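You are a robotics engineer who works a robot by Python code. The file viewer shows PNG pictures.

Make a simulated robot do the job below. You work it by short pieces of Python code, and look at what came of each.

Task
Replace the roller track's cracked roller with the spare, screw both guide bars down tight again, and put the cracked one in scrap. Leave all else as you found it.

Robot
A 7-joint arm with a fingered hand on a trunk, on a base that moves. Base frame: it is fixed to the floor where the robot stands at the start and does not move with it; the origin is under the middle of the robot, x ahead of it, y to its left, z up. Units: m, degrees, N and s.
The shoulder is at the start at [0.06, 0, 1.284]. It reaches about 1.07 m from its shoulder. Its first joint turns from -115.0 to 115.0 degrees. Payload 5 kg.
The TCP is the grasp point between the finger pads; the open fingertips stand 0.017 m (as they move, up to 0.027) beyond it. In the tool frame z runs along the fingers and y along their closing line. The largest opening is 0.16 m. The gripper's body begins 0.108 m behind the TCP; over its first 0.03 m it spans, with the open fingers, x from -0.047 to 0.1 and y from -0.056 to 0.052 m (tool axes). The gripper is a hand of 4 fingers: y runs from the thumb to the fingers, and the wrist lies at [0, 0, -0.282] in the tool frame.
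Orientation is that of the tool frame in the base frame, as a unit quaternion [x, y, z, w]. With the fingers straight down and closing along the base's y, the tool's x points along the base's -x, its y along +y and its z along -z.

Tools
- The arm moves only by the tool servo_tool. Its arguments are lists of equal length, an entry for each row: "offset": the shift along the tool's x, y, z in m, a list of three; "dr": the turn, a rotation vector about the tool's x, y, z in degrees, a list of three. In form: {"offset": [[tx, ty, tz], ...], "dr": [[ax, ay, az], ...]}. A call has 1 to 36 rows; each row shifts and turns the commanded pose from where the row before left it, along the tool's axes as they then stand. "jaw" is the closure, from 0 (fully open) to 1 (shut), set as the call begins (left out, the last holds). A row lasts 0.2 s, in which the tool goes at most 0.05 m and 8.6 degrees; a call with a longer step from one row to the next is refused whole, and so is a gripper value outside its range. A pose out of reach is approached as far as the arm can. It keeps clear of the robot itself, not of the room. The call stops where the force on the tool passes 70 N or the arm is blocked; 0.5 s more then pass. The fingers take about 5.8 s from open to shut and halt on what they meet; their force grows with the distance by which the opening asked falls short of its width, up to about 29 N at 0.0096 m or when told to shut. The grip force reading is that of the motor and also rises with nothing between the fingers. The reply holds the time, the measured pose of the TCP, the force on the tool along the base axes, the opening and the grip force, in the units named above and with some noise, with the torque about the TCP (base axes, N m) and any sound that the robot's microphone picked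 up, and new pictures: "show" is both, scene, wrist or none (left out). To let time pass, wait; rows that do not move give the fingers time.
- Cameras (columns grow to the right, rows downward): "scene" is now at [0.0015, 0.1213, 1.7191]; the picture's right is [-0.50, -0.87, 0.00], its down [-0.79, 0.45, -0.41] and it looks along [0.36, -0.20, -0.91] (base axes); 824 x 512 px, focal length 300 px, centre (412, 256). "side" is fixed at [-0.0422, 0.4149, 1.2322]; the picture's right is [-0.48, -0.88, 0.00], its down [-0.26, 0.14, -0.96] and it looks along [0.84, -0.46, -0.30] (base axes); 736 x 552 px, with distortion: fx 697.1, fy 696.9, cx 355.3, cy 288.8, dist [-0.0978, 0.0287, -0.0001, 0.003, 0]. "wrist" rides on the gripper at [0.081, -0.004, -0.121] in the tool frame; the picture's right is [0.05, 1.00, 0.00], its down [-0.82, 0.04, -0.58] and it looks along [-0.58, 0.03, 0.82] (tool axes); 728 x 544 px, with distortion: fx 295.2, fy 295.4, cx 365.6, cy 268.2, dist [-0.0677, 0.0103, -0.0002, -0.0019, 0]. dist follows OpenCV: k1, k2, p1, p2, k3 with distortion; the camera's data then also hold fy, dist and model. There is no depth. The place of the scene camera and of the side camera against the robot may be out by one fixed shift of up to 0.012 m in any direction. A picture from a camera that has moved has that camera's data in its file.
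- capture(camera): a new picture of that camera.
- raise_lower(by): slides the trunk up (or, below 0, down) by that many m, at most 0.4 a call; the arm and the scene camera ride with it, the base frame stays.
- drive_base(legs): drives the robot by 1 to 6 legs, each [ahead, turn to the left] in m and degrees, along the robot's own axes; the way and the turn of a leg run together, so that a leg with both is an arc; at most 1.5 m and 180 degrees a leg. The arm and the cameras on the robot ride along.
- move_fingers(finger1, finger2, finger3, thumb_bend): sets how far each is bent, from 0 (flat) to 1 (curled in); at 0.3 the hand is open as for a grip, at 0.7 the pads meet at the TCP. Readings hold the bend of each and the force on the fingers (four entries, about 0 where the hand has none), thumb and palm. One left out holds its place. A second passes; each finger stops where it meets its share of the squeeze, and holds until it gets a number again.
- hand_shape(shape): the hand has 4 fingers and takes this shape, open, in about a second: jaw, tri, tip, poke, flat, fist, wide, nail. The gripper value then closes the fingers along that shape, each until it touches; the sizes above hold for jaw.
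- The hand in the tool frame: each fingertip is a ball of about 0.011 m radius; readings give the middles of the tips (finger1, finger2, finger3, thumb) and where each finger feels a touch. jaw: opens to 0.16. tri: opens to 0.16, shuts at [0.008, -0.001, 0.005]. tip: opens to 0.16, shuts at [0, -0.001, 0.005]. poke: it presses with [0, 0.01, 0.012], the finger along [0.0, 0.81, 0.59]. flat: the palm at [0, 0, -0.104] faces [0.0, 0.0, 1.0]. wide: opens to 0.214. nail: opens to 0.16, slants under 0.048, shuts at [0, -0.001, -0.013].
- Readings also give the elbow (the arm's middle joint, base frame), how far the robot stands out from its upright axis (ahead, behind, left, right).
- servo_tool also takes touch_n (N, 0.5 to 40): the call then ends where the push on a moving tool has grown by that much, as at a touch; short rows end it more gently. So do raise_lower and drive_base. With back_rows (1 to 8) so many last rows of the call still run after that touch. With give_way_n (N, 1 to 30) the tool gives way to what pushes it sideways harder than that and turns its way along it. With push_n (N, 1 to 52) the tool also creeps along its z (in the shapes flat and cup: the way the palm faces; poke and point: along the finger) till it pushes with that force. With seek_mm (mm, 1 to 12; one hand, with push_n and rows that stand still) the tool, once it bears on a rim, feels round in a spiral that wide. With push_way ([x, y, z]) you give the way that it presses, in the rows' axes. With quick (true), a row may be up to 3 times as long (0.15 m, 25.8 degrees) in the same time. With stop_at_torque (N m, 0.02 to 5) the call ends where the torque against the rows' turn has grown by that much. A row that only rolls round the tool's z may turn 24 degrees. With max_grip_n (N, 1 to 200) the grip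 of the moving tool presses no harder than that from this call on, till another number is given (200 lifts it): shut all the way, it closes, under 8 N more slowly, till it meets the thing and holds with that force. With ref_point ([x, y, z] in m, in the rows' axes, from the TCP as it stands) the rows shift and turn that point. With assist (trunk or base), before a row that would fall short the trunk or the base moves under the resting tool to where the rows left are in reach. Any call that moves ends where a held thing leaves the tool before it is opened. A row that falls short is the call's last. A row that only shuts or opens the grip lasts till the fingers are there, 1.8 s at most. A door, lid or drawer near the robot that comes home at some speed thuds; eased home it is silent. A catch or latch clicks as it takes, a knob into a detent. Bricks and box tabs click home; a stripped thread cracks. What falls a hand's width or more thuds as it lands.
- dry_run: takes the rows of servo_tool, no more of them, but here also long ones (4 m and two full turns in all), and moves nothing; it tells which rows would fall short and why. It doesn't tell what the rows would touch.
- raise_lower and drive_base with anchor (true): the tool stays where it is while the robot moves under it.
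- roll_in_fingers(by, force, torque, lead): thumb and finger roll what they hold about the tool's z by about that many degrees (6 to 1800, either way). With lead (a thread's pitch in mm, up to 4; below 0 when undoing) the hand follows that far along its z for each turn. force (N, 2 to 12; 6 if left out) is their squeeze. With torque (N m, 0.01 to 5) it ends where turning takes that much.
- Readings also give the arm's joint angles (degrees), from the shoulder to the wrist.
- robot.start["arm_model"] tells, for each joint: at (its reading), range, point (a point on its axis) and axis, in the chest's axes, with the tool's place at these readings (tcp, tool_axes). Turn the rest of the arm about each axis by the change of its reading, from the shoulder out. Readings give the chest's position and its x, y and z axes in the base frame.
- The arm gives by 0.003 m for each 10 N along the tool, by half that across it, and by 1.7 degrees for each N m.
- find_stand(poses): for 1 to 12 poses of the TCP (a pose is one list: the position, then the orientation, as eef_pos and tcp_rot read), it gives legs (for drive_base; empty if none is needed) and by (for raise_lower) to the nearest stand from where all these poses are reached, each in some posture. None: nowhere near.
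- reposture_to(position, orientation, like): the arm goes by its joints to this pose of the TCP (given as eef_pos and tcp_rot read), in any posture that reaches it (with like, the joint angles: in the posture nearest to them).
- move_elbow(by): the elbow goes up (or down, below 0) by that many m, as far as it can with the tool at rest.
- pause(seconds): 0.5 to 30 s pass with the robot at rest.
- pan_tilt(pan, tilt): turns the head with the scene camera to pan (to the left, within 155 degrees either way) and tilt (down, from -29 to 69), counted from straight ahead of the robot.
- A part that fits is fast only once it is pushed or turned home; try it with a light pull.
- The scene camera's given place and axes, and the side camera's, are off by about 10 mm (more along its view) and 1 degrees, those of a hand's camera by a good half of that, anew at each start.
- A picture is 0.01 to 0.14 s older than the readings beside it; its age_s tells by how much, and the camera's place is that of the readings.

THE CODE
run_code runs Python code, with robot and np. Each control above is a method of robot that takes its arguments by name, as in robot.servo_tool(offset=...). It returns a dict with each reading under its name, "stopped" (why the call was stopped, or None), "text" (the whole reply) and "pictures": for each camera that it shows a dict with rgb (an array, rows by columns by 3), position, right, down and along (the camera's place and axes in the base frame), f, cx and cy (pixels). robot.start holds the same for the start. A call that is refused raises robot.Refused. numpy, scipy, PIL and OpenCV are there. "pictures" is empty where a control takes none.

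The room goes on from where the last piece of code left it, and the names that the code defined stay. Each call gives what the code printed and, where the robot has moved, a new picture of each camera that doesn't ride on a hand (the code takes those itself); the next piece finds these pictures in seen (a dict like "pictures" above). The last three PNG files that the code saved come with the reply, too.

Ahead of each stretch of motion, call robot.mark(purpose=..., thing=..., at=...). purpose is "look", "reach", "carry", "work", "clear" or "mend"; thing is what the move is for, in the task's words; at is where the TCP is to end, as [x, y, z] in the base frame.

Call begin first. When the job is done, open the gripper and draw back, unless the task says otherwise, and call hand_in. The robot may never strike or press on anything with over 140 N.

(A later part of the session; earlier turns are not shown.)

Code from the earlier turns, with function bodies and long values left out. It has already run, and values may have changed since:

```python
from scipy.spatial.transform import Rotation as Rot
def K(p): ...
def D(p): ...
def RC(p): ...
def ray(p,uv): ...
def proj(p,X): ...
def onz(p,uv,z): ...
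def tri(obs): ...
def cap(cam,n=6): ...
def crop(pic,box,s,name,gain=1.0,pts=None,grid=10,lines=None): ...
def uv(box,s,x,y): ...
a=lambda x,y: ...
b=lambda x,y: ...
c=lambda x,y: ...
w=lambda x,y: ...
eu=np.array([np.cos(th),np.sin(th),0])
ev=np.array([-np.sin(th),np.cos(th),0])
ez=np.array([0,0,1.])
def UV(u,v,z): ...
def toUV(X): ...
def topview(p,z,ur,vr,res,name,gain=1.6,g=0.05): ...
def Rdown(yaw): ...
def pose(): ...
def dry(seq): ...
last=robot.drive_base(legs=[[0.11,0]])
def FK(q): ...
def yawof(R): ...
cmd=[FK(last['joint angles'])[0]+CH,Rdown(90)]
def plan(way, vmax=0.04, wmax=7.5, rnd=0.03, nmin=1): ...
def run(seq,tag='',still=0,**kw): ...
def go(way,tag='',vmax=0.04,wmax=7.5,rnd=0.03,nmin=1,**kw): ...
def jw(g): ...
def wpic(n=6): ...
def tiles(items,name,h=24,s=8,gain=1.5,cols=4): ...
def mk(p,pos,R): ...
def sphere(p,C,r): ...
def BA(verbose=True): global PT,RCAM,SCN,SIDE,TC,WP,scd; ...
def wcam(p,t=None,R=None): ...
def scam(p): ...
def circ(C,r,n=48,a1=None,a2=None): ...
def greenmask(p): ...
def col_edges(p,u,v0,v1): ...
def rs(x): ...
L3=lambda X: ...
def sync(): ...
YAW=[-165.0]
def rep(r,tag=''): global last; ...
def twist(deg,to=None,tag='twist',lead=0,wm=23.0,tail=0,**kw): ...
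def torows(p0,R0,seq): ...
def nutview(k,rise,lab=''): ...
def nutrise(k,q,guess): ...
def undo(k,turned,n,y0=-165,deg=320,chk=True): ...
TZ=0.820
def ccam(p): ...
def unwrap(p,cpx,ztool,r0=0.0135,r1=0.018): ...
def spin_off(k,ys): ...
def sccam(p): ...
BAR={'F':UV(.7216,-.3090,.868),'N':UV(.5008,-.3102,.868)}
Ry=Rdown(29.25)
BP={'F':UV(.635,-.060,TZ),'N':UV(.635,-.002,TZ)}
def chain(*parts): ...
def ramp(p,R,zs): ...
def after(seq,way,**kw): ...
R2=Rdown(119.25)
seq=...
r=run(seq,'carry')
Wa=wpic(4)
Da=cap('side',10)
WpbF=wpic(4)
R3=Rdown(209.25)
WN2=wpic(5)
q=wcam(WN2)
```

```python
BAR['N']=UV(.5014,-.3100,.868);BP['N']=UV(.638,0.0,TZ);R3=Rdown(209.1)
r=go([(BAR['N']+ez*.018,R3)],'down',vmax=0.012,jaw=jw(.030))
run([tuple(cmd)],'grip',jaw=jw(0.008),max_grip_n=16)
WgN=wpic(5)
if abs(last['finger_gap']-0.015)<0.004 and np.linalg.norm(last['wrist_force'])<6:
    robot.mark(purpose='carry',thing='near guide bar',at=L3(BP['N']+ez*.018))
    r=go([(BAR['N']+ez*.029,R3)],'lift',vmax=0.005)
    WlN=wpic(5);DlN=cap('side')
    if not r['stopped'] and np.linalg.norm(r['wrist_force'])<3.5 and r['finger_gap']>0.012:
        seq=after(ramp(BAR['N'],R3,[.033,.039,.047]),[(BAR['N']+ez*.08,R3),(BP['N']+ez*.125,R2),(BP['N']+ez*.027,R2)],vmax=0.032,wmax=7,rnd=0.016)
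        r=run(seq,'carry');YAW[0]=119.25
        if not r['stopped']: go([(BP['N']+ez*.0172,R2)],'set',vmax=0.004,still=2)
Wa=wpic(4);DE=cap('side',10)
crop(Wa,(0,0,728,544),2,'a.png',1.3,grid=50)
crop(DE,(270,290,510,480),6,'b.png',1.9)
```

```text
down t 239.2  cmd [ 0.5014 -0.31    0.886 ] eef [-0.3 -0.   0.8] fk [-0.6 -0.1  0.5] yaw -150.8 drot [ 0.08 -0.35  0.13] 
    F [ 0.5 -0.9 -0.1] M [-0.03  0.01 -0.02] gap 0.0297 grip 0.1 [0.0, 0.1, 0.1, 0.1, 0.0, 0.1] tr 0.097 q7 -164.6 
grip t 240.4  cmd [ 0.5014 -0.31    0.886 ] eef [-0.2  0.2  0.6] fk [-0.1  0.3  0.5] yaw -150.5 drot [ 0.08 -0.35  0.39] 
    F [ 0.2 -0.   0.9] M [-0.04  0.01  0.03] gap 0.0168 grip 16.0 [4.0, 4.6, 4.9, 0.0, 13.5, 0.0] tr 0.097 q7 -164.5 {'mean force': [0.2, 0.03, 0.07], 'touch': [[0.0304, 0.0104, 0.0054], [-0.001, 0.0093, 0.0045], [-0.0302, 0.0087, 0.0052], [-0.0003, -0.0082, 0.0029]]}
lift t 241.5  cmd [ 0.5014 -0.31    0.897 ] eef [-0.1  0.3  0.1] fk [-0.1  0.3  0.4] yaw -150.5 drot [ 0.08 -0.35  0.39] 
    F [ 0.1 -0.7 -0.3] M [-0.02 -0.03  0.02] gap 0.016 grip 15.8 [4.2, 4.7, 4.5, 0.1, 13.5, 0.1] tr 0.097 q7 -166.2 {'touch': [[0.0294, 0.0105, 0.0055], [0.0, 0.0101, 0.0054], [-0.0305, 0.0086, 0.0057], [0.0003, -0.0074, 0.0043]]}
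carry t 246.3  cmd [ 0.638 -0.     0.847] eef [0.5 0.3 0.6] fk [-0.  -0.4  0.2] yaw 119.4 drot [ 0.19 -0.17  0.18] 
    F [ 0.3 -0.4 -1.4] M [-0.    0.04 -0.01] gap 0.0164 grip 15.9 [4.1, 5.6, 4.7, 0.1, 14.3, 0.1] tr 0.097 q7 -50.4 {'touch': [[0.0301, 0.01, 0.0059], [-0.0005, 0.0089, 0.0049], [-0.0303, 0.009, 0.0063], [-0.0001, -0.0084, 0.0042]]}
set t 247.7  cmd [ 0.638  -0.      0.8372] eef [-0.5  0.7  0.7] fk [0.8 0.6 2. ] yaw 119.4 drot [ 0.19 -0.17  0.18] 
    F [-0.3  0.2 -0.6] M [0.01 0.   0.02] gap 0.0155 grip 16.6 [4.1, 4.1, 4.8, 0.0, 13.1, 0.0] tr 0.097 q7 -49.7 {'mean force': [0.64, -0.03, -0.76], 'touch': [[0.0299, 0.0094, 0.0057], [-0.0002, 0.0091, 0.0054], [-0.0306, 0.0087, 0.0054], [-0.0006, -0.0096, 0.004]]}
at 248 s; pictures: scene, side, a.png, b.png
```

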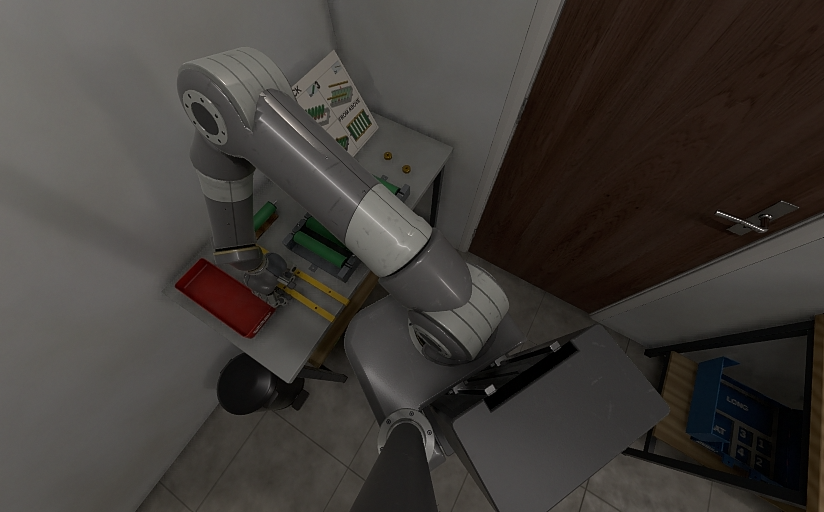

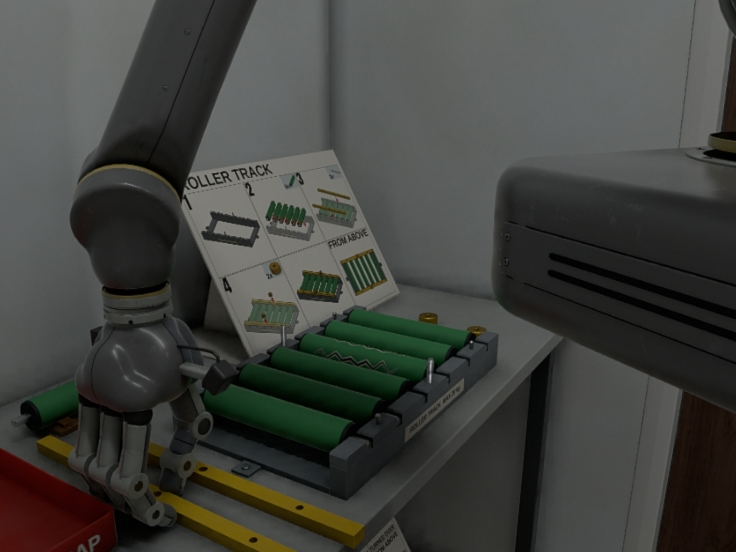

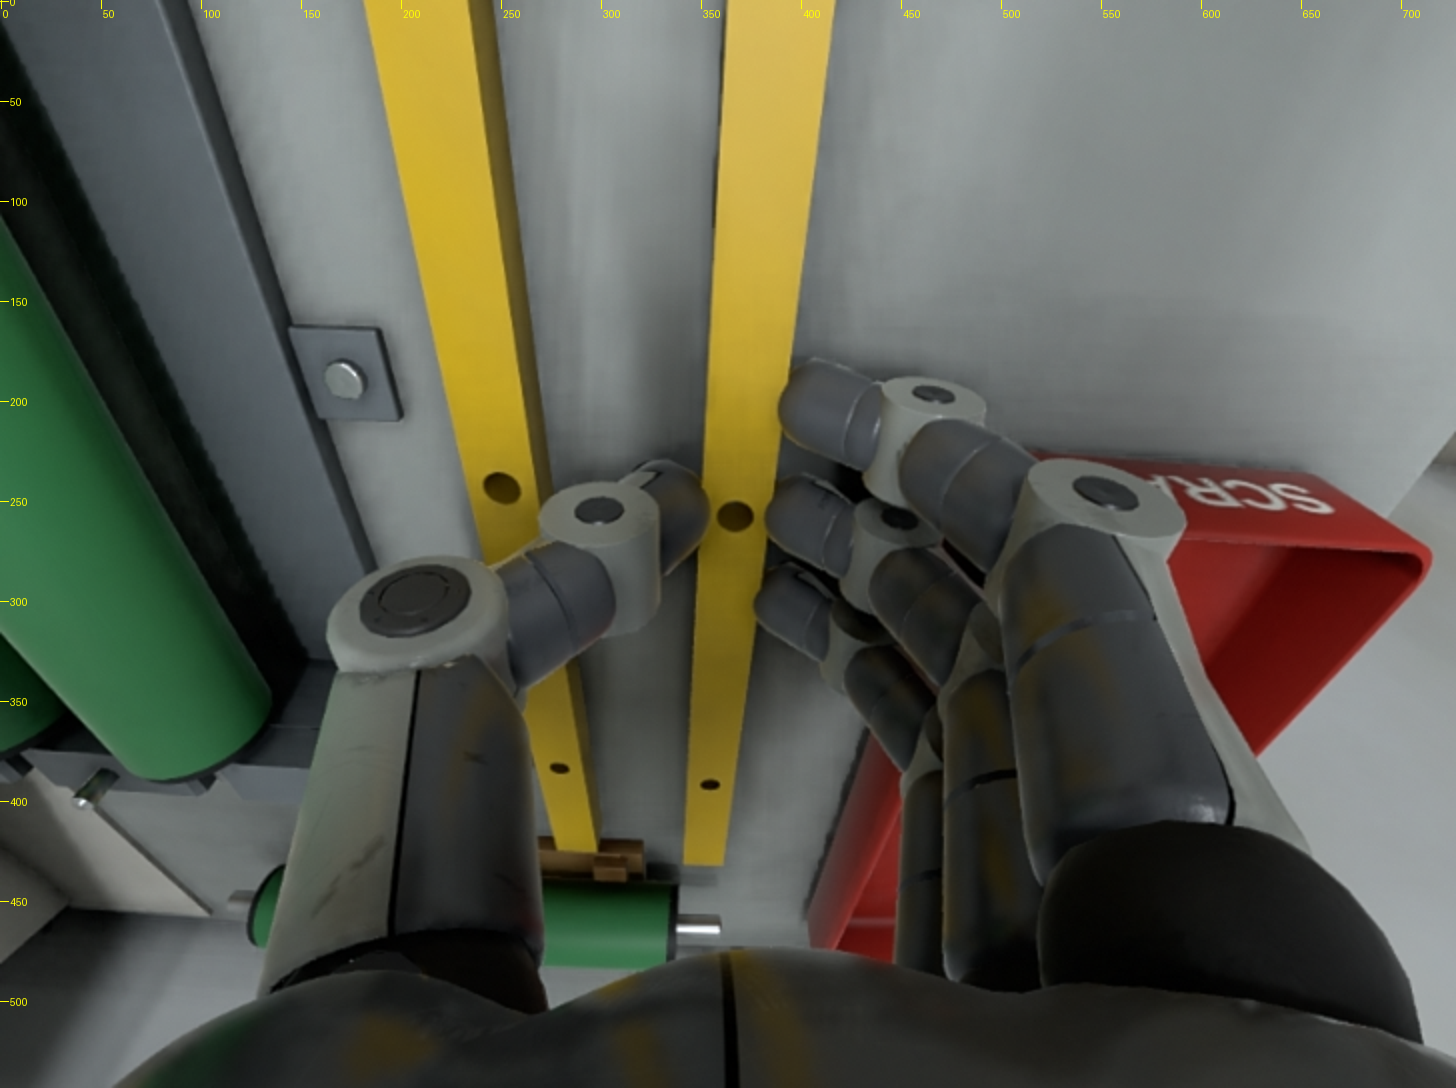

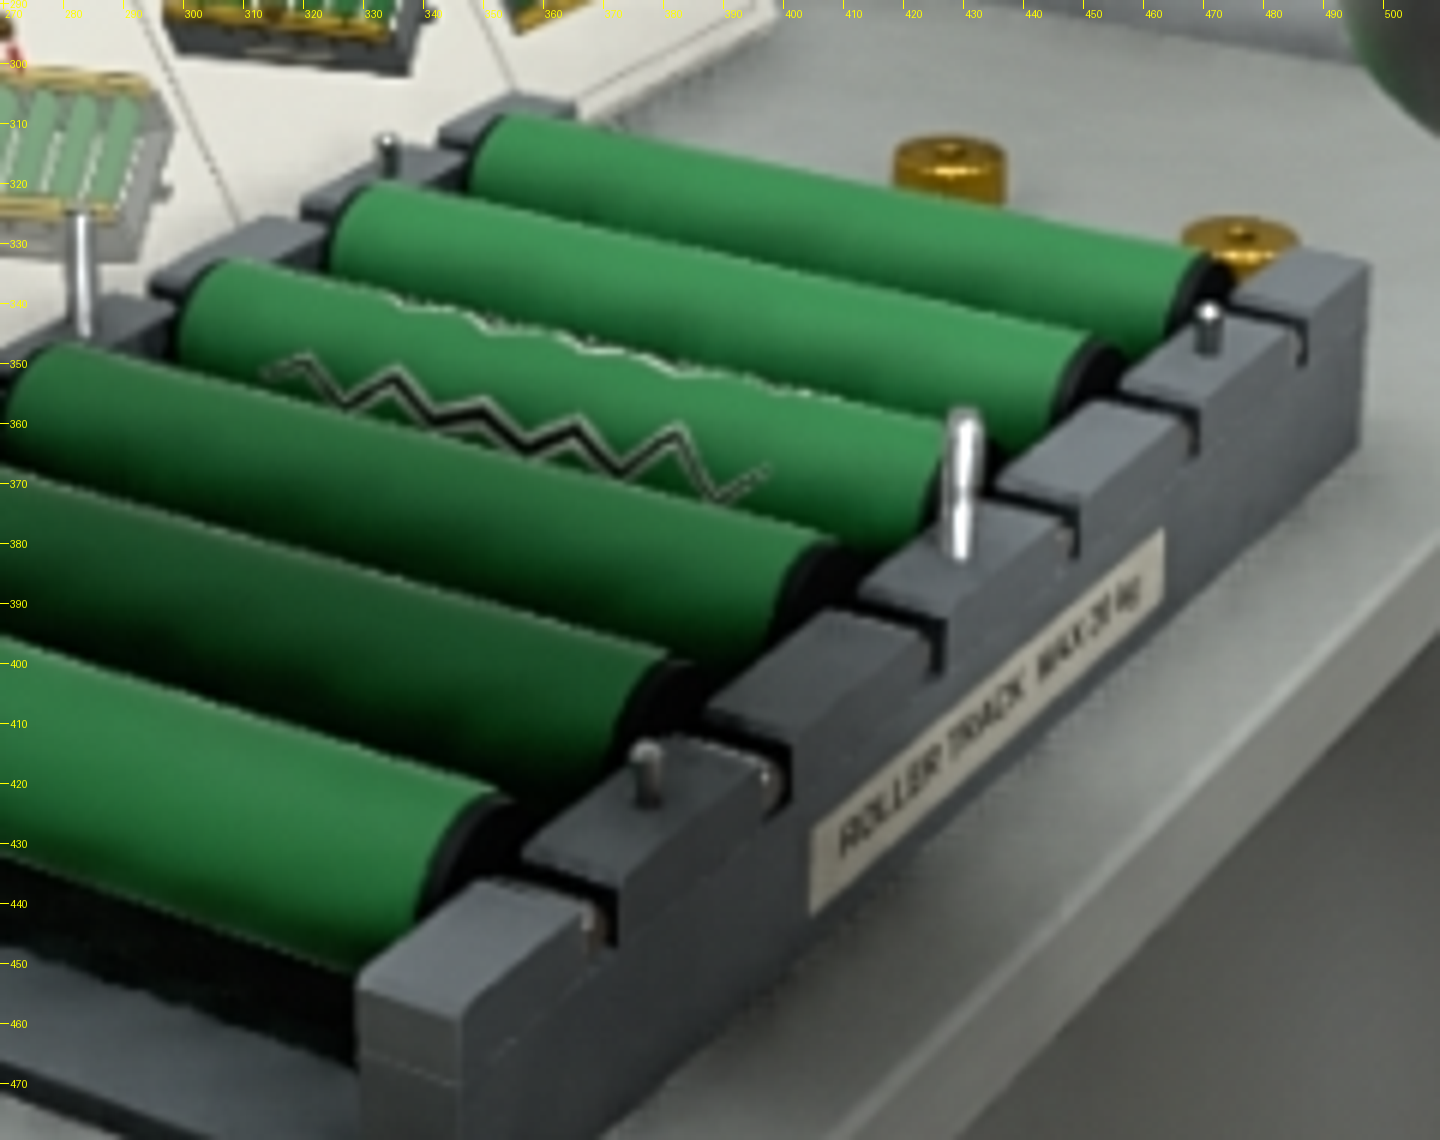

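```python
WinN=Wa
robot.mark(purpose='clear',thing='near guide bar',at=L3(BP['N']+ez*.12))
run([(BP['N']+ez*.0165,R2)],'open',jaw=jw(0.028),still=3)
WpbN=wpic(4)
RO=UV(.6113,-.3408,.857)
robot.mark(purpose='reach',thing='cracked roller',at=L3(RO+ez*.015))
seq=plan([(BP['N']+ez*.12,R2),(RO+ez*.085,R2),(RO+ez*.05,R2)],vmax=0.04,rnd=0.02)
run(seq,'to roller')
WR=wpic(5);q=wcam(WR)
def cyl(q,C,ax,r,h):
    d=C-q['position'];d=d-ax*(d@ax);L=np.linalg.norm(d);d/=L;n=np.cross(ax,d);out=[]
    for s in (1,-1):
        o=C-d*r*r/L+s*n*r*np.sqrt(1-(r/L)**2);out.append(proj(q,o+np.outer(np.linspace(-h,h,20),ax)))
    for s in (1,-1): out.append(proj(q,circ(C+s*h*ax,r,48,d,n)))
    return out
tu=Rot.from_euler('z',0.14,degrees=True).apply(eu);tv=np.cross(ez,tu)
crop(WR,(0,0,728,544),2,'a.png',1.3,grid=50,lines=sum([cyl(q,RO+tv*.0621*i,tu,.02,.097) for i in (-1,0,1)],[]))
q=scam(cap('side'))
crop(q,(190,290,510,480),4.5,'b.png',1.9,lines=sum([cyl(q,RO+tv*.0621*i,tu,.02,.097) for i in (0,3)],[]))
```

```text
open t 249.5  cmd [ 0.638  -0.      0.8365] eef [-0.4  0.7  1.3] fk [0.8 0.6 2.7] yaw 119.4 drot [ 0.08 -0.14  0.18] 
    F [-0.1 -0.4  0.1] M [0.   0.04 0.01] gap 0.0289 grip 0.0 [0.1, 0.1, 0.0, 0.1, 0.2, 0.0] tr 0.097 q7 -49.7 {'mean force': [0.08, -0.21, 0.03]}
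to roller t 252.8  cmd [ 0.6113 -0.3408  0.907 ] eef [-0.5  0.6 -0.6] fk [0.1 0.1 0.3] yaw 119.4 drot [ 0.19 -0.17  0.18] 
    F [0.1 0.  0.2] M [-0.01 -0.02 -0.02] gap 0.0289 grip 0.1 [0.1, 0.1, 0.0, 0.0, 0.0, 0.0] tr 0.097 q7 -99.2
at 253 s; pictures: scene, side, a.png, b.png
```

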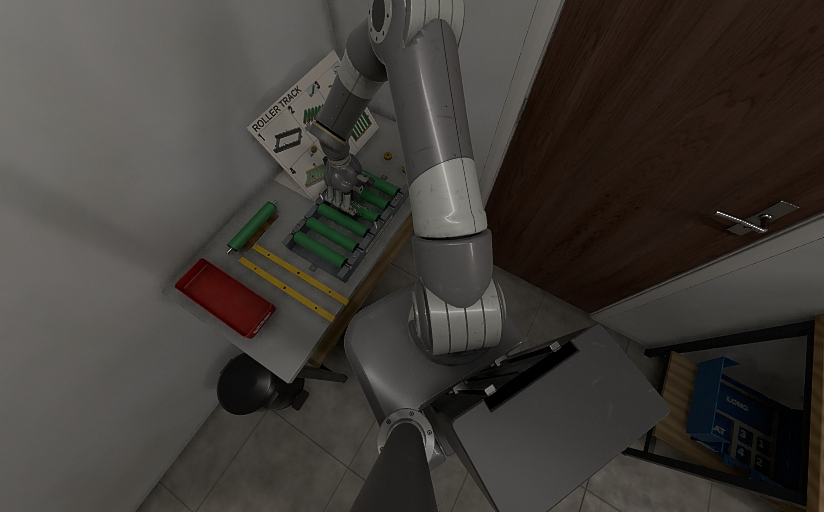

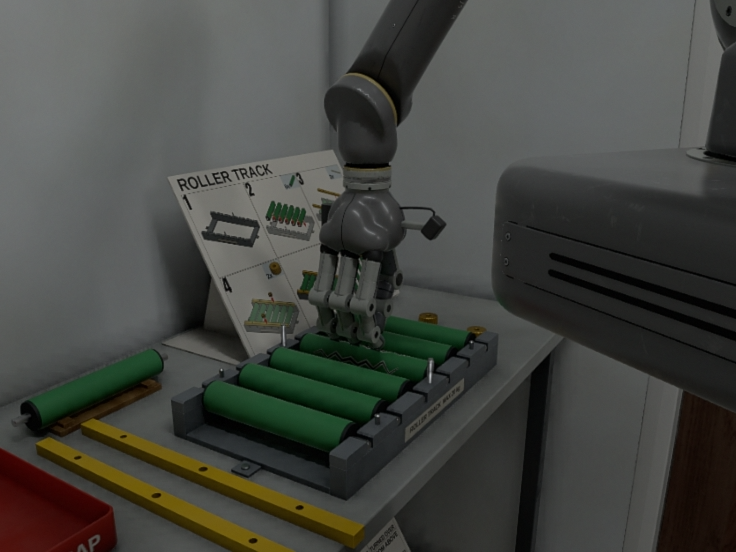

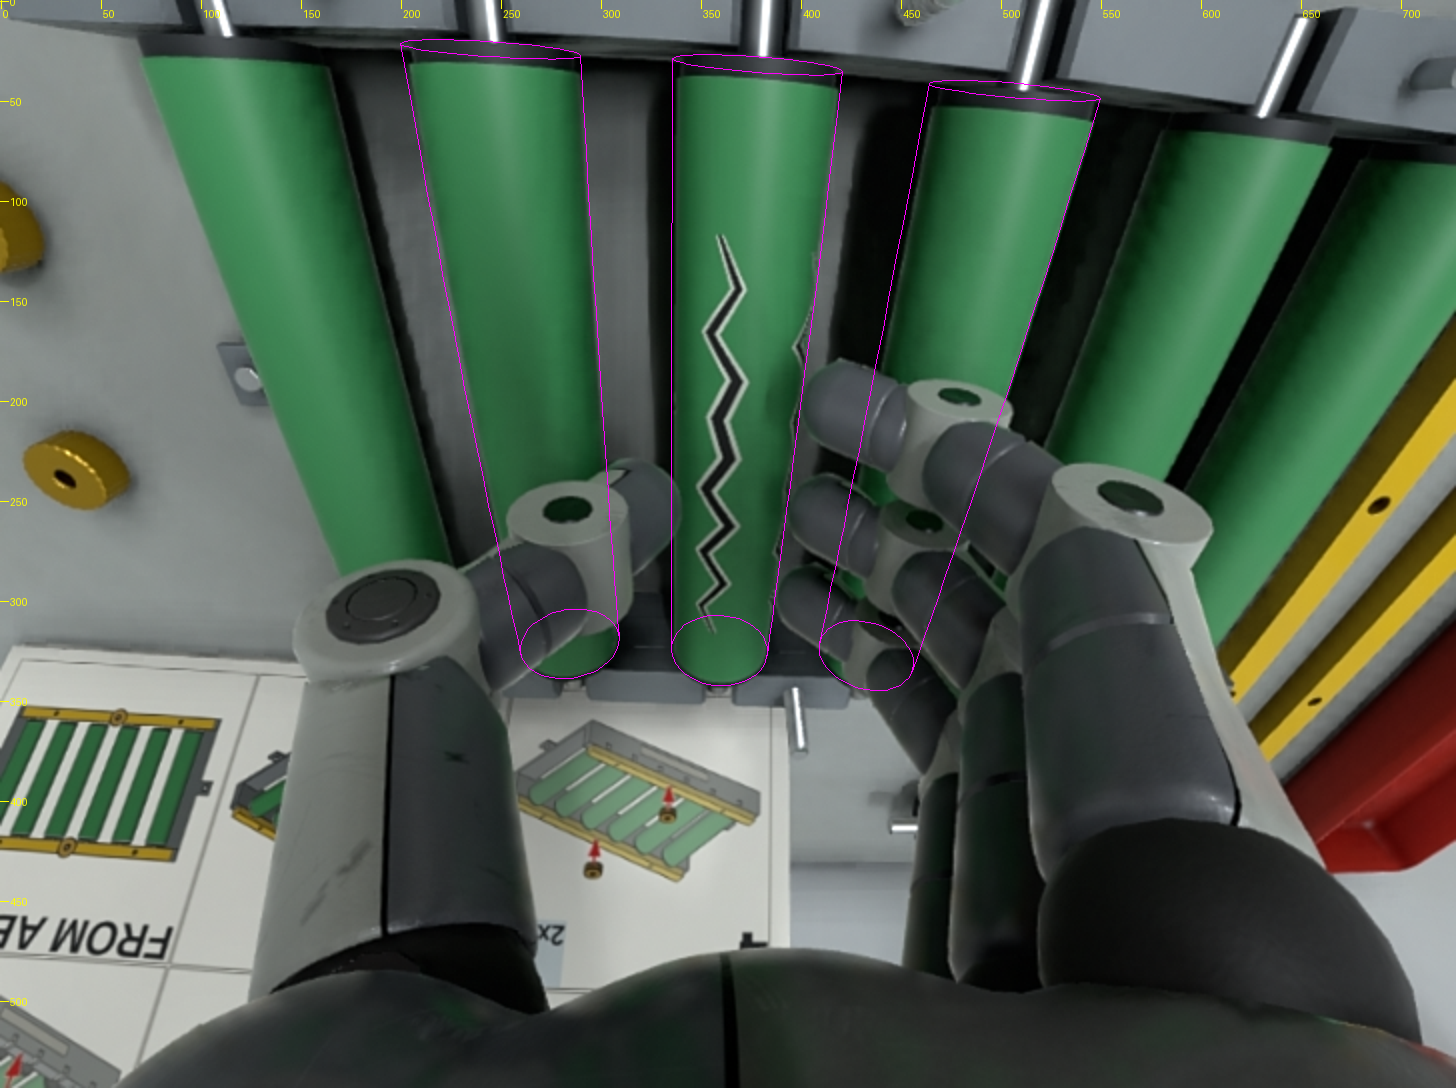

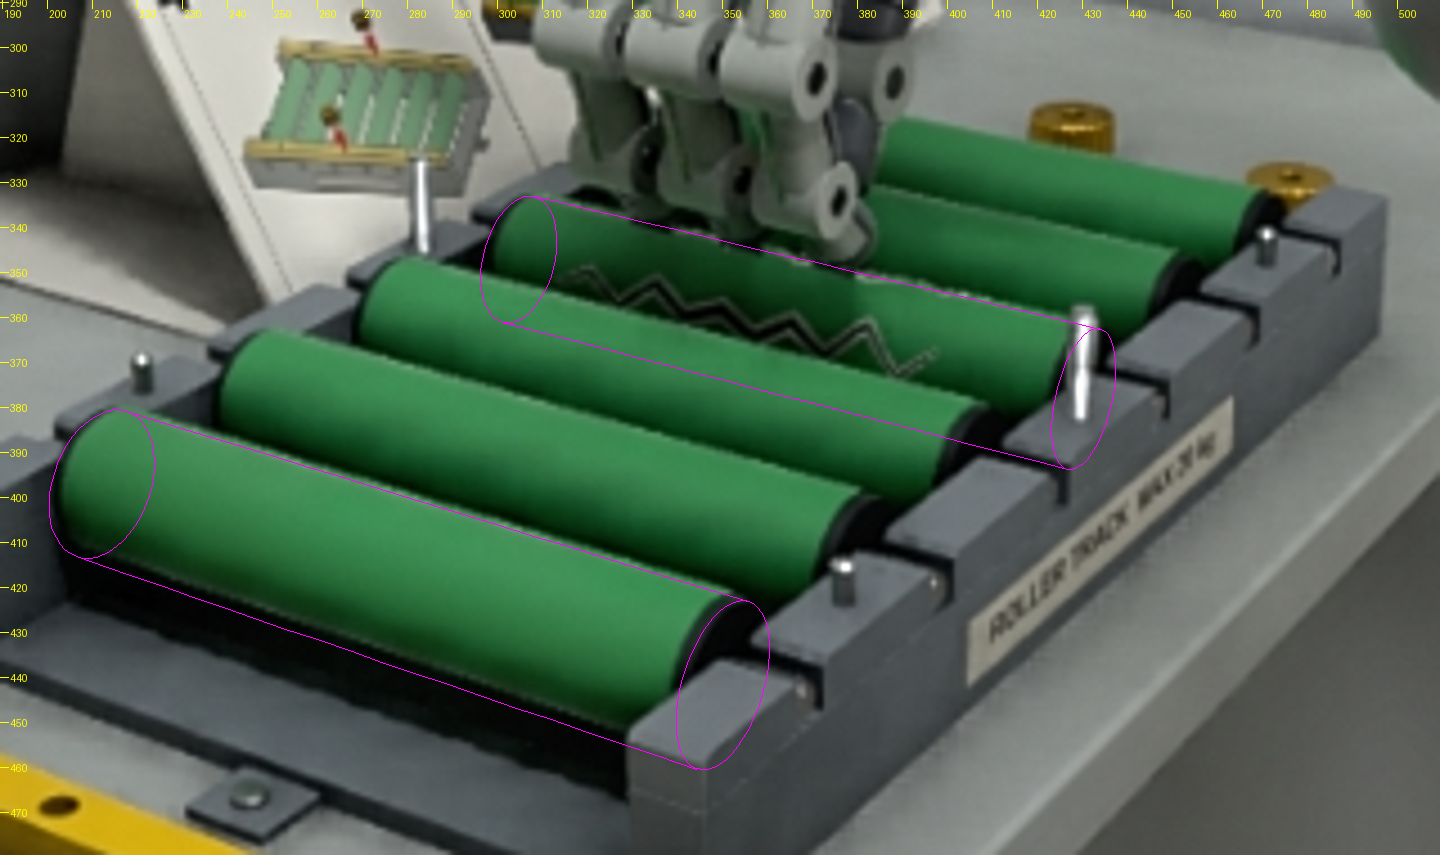

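```python
RO=UV(.6113,-.3406,.858)
r=go([(RO+ev*.0008+ez*.0125,R2)],'down',vmax=0.008,jaw=jw(.039),still=2)
print(last['fingertips'])
Wa=wpic(4)
crop(Wa,(164,100,564,420),3,'a.png',1.5,grid=50)
```

```text
down t 254.9  cmd [ 0.6113 -0.3398  0.8705] eef [ 2.  -1.9  2.9] fk [ 0.4 -1.2  2.7] yaw 119.4 drot [ 0.39 -0.34  0.18] 
    F [ 1.3 -2.9  6. ] M [0.28 0.04 0.  ] gap 0.0374 grip 0.0 [2.8, 2.8, 1.0, 0.1, 1.4, 0.0] tr 0.097 q7 -97.3 {'mean force': [1.07, -1.53, 6.19], 'touch': [[0.0297, 0.0521, -0.0022], [-0.0005, 0.0533, -0.0023], [-0.0298, 0.0531, -0.0016], [0.0002, -0.0451, 0.0054]]}
[[0.0304, 0.0291, 0.0058], [0.0006, 0.0295, 0.0058], [-0.0296, 0.0291, 0.0058], [0.0004, -0.0313, 0.0039]]
at 255 s; pictures: scene, side, a.png
```

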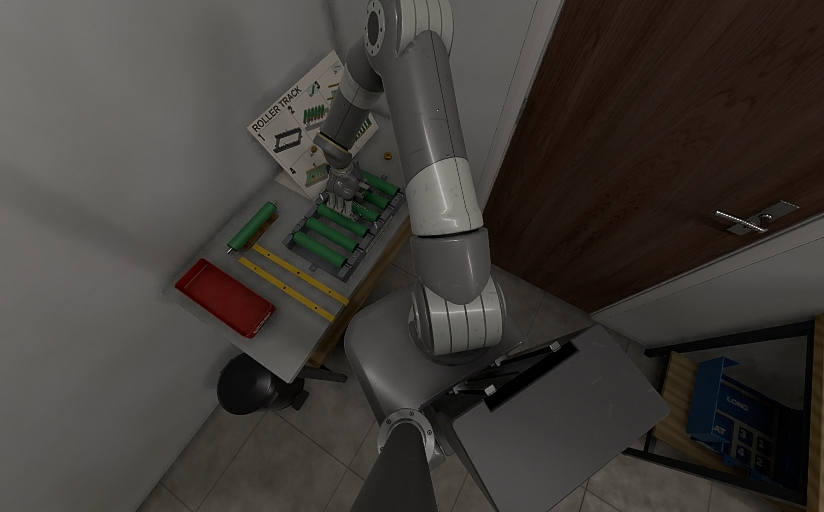

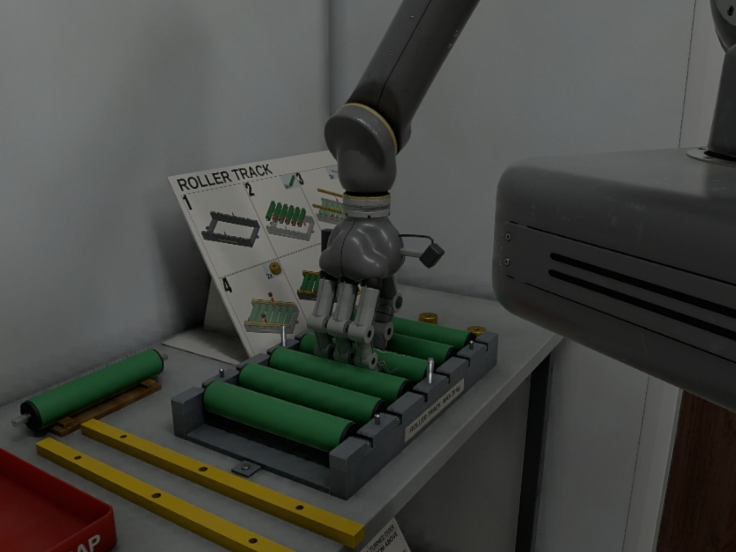

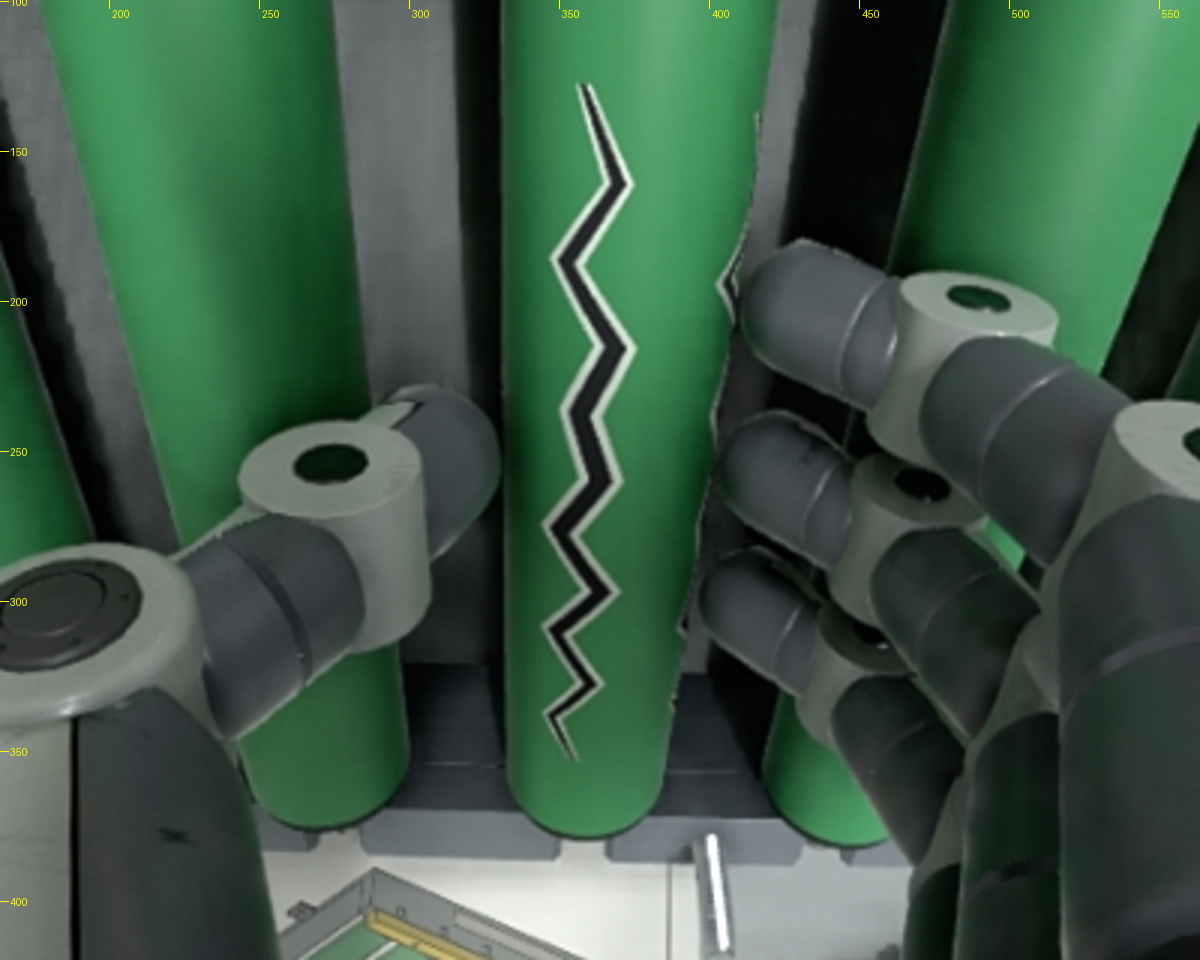

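```python
run([(RO+ez*.0125,R2)],'grip',jaw=jw(0.022),max_grip_n=14,still=4)
WgR=wpic(5)
robot.mark(purpose='carry',thing='cracked roller',at=L3(UV(.772,.116,.862)))
r=go([(RO+ez*.030,R2)],'lift',vmax=0.005,still=2)
WlR=wpic(5);Da=cap('side')
crop(WlR,(164,0,564,420),3,'a.png',1.5,grid=50)
crop(Da,(270,290,510,480),5,'b.png',1.9)
```

```text
grip t 256.7  cmd [ 0.6113 -0.3406  0.8705] eef [1.  0.4 2.1] fk [ 1.7 -0.4  2.2] yaw 119.4 drot [ 0.3  -0.2   0.18] 
    F [0.1 0.  3.7] M [0.14 0.01 0.02] gap 0.0317 grip 13.6 [6.2, 5.9, 3.7, 0.1, 11.5, 0.0] tr 0.097 q7 -97.0 {'mean force': [0.74, -0.81, 3.23], 'touch': [[0.0304, 0.0178, 0.0078], [0.0001, 0.0174, 0.0072], [-0.0293, 0.0179, 0.0076], [-0.0007, -0.0188, 0.0083]]}
lift t 258.4  cmd [ 0.6113 -0.3406  0.888 ] eef [ 0.7 -0.3  0.5] fk [ 0.4 -0.5  0.3] yaw 119.4 drot [ 0.19 -0.17  0.18] 
    F [-0.9 -0.5 -1.8] M [-0.02  0.02  0.01] gap 0.0316 grip 14.1 [3.6, 4.3, 3.2, 0.0, 10.7, 0.0] tr 0.097 q7 -97.8 {'mean force': [-0.05, -0.25, -1.56], 'touch': [[0.0307, 0.0186, 0.0072], [-0.0003, 0.0181, 0.0083], [-0.0303, 0.018, 0.008], [0.0007, -0.0189, 0.0083]]}
at 258 s; pictures: scene, side, a.png, b.png
```

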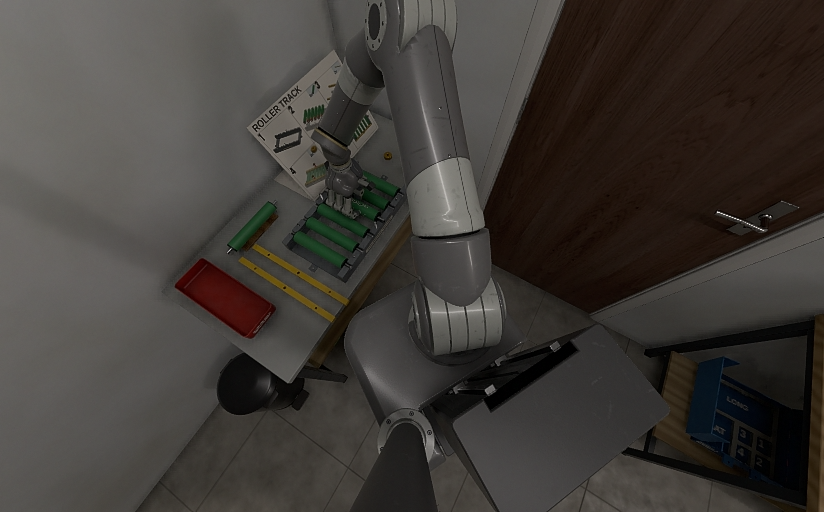

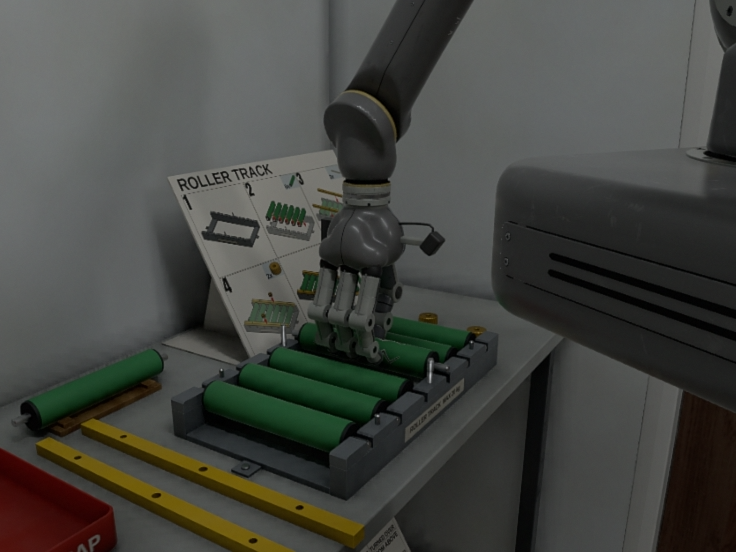

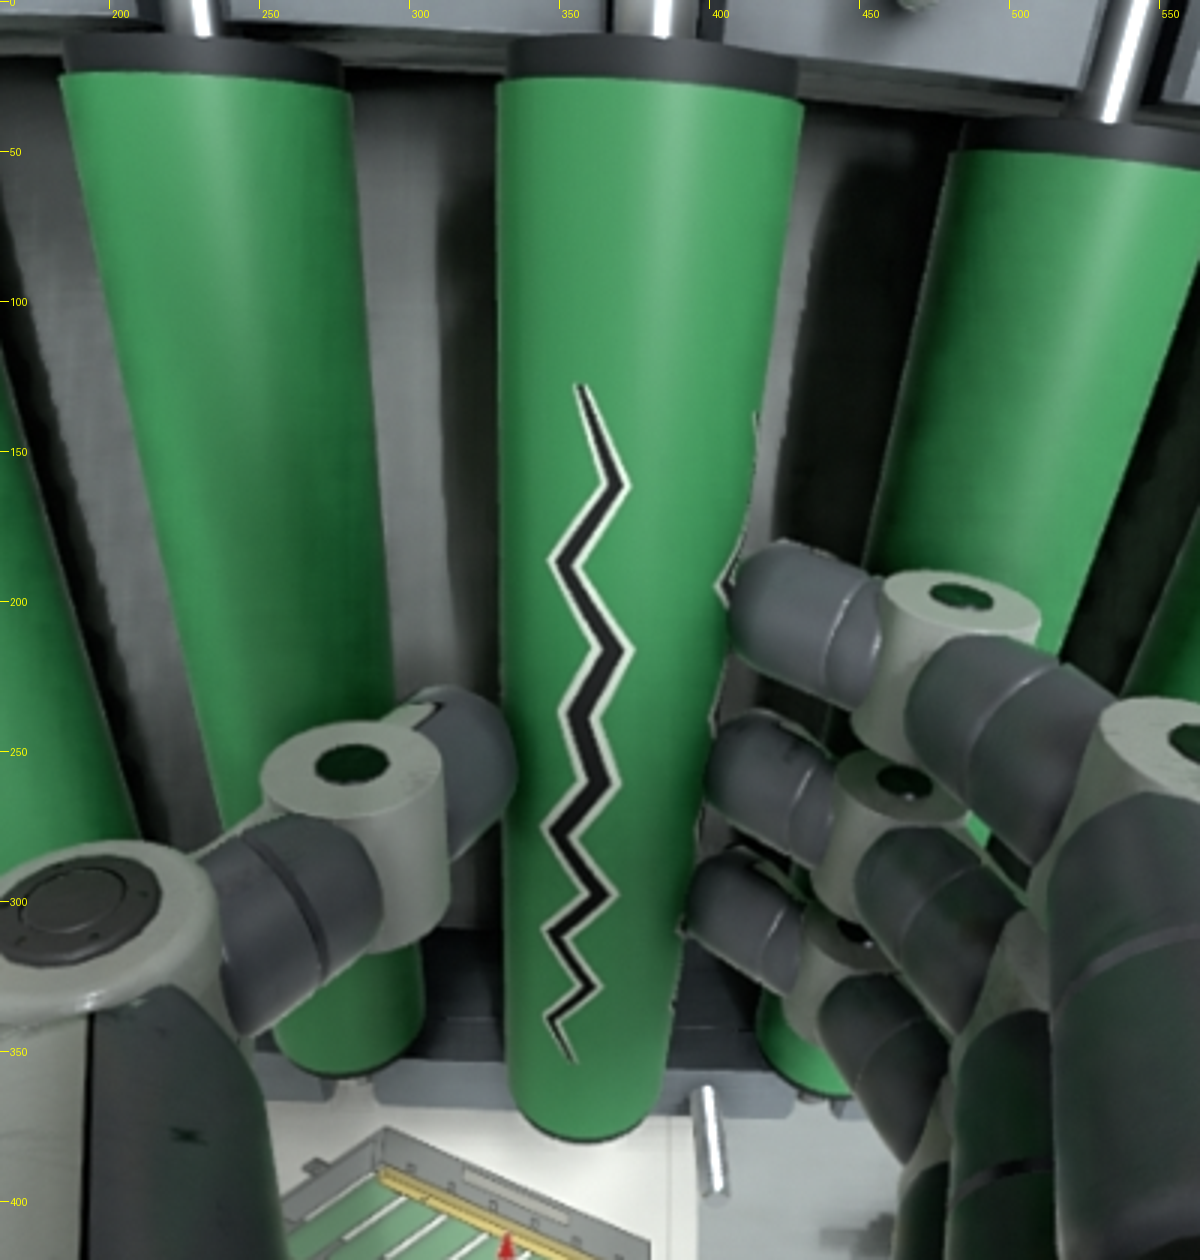

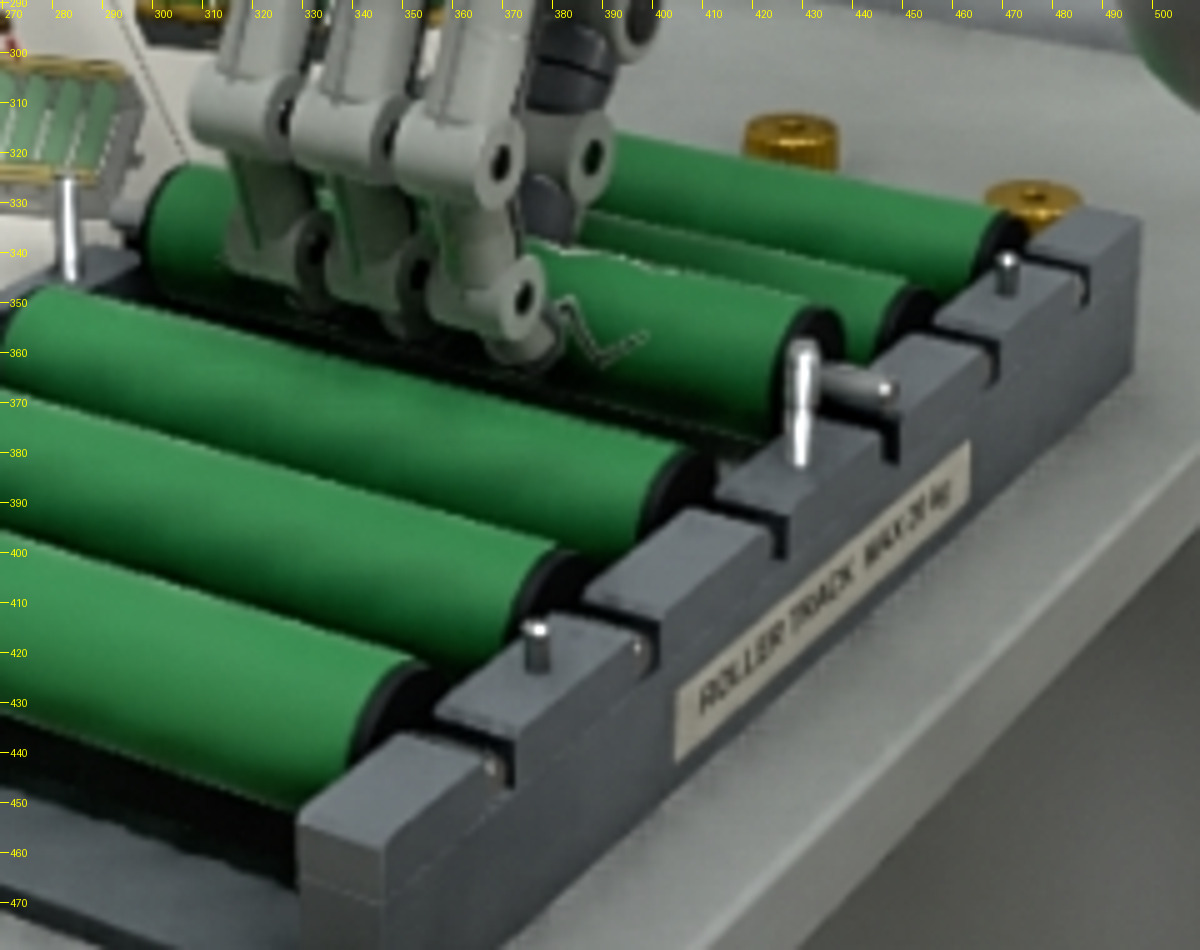

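```python
TR=UV(.772,.114,.842)
r=go([(RO+ez*.095,R2),(TR+ez*.105,R2),(TR+ez*.06,R2)],'carry',vmax=0.035,rnd=0.02)
WT=wpic(5);q=wcam(WT);DE2=cap('side',10)
rect=lambda u0,u1,v0,v1,z:np.vstack([np.linspace(UV(*a,z),UV(*b,z),15) for a,b in [((u0,v0),(u1,v0)),((u1,v0),(u1,v1)),((u1,v1),(u0,v1)),((u0,v1),(u0,v0))]])
crop(WT,(0,0,728,544),2,'a.png',1.4,grid=50,lines=[proj(q,rect(.66,.925,.058,.175,.856))])
crop(DE2,(270,290,510,480),5,'b.png',1.9)
```

```text
carry t 262.7  cmd [0.772 0.114 0.902] eef [0.4 1.3 2. ] fk [-0.1  1.4  2.6] yaw 119.4 drot [ 0.08 -0.14  0.18] 
    F [ 0.3  0.1 -1. ] M [-0.   -0.04  0.03] gap 0.0316 grip 13.8 [3.6, 4.4, 3.3, 0.1, 10.8, 0.0] tr 0.097 q7 -66.6 {'touch': [[0.0304, 0.0185, 0.0074], [0.0002, 0.0183, 0.0087], [-0.0295, 0.018, 0.0078], [0.0009, -0.0189, 0.0077]]}
at 263 s; pictures: scene, side, a.png, b.png
```

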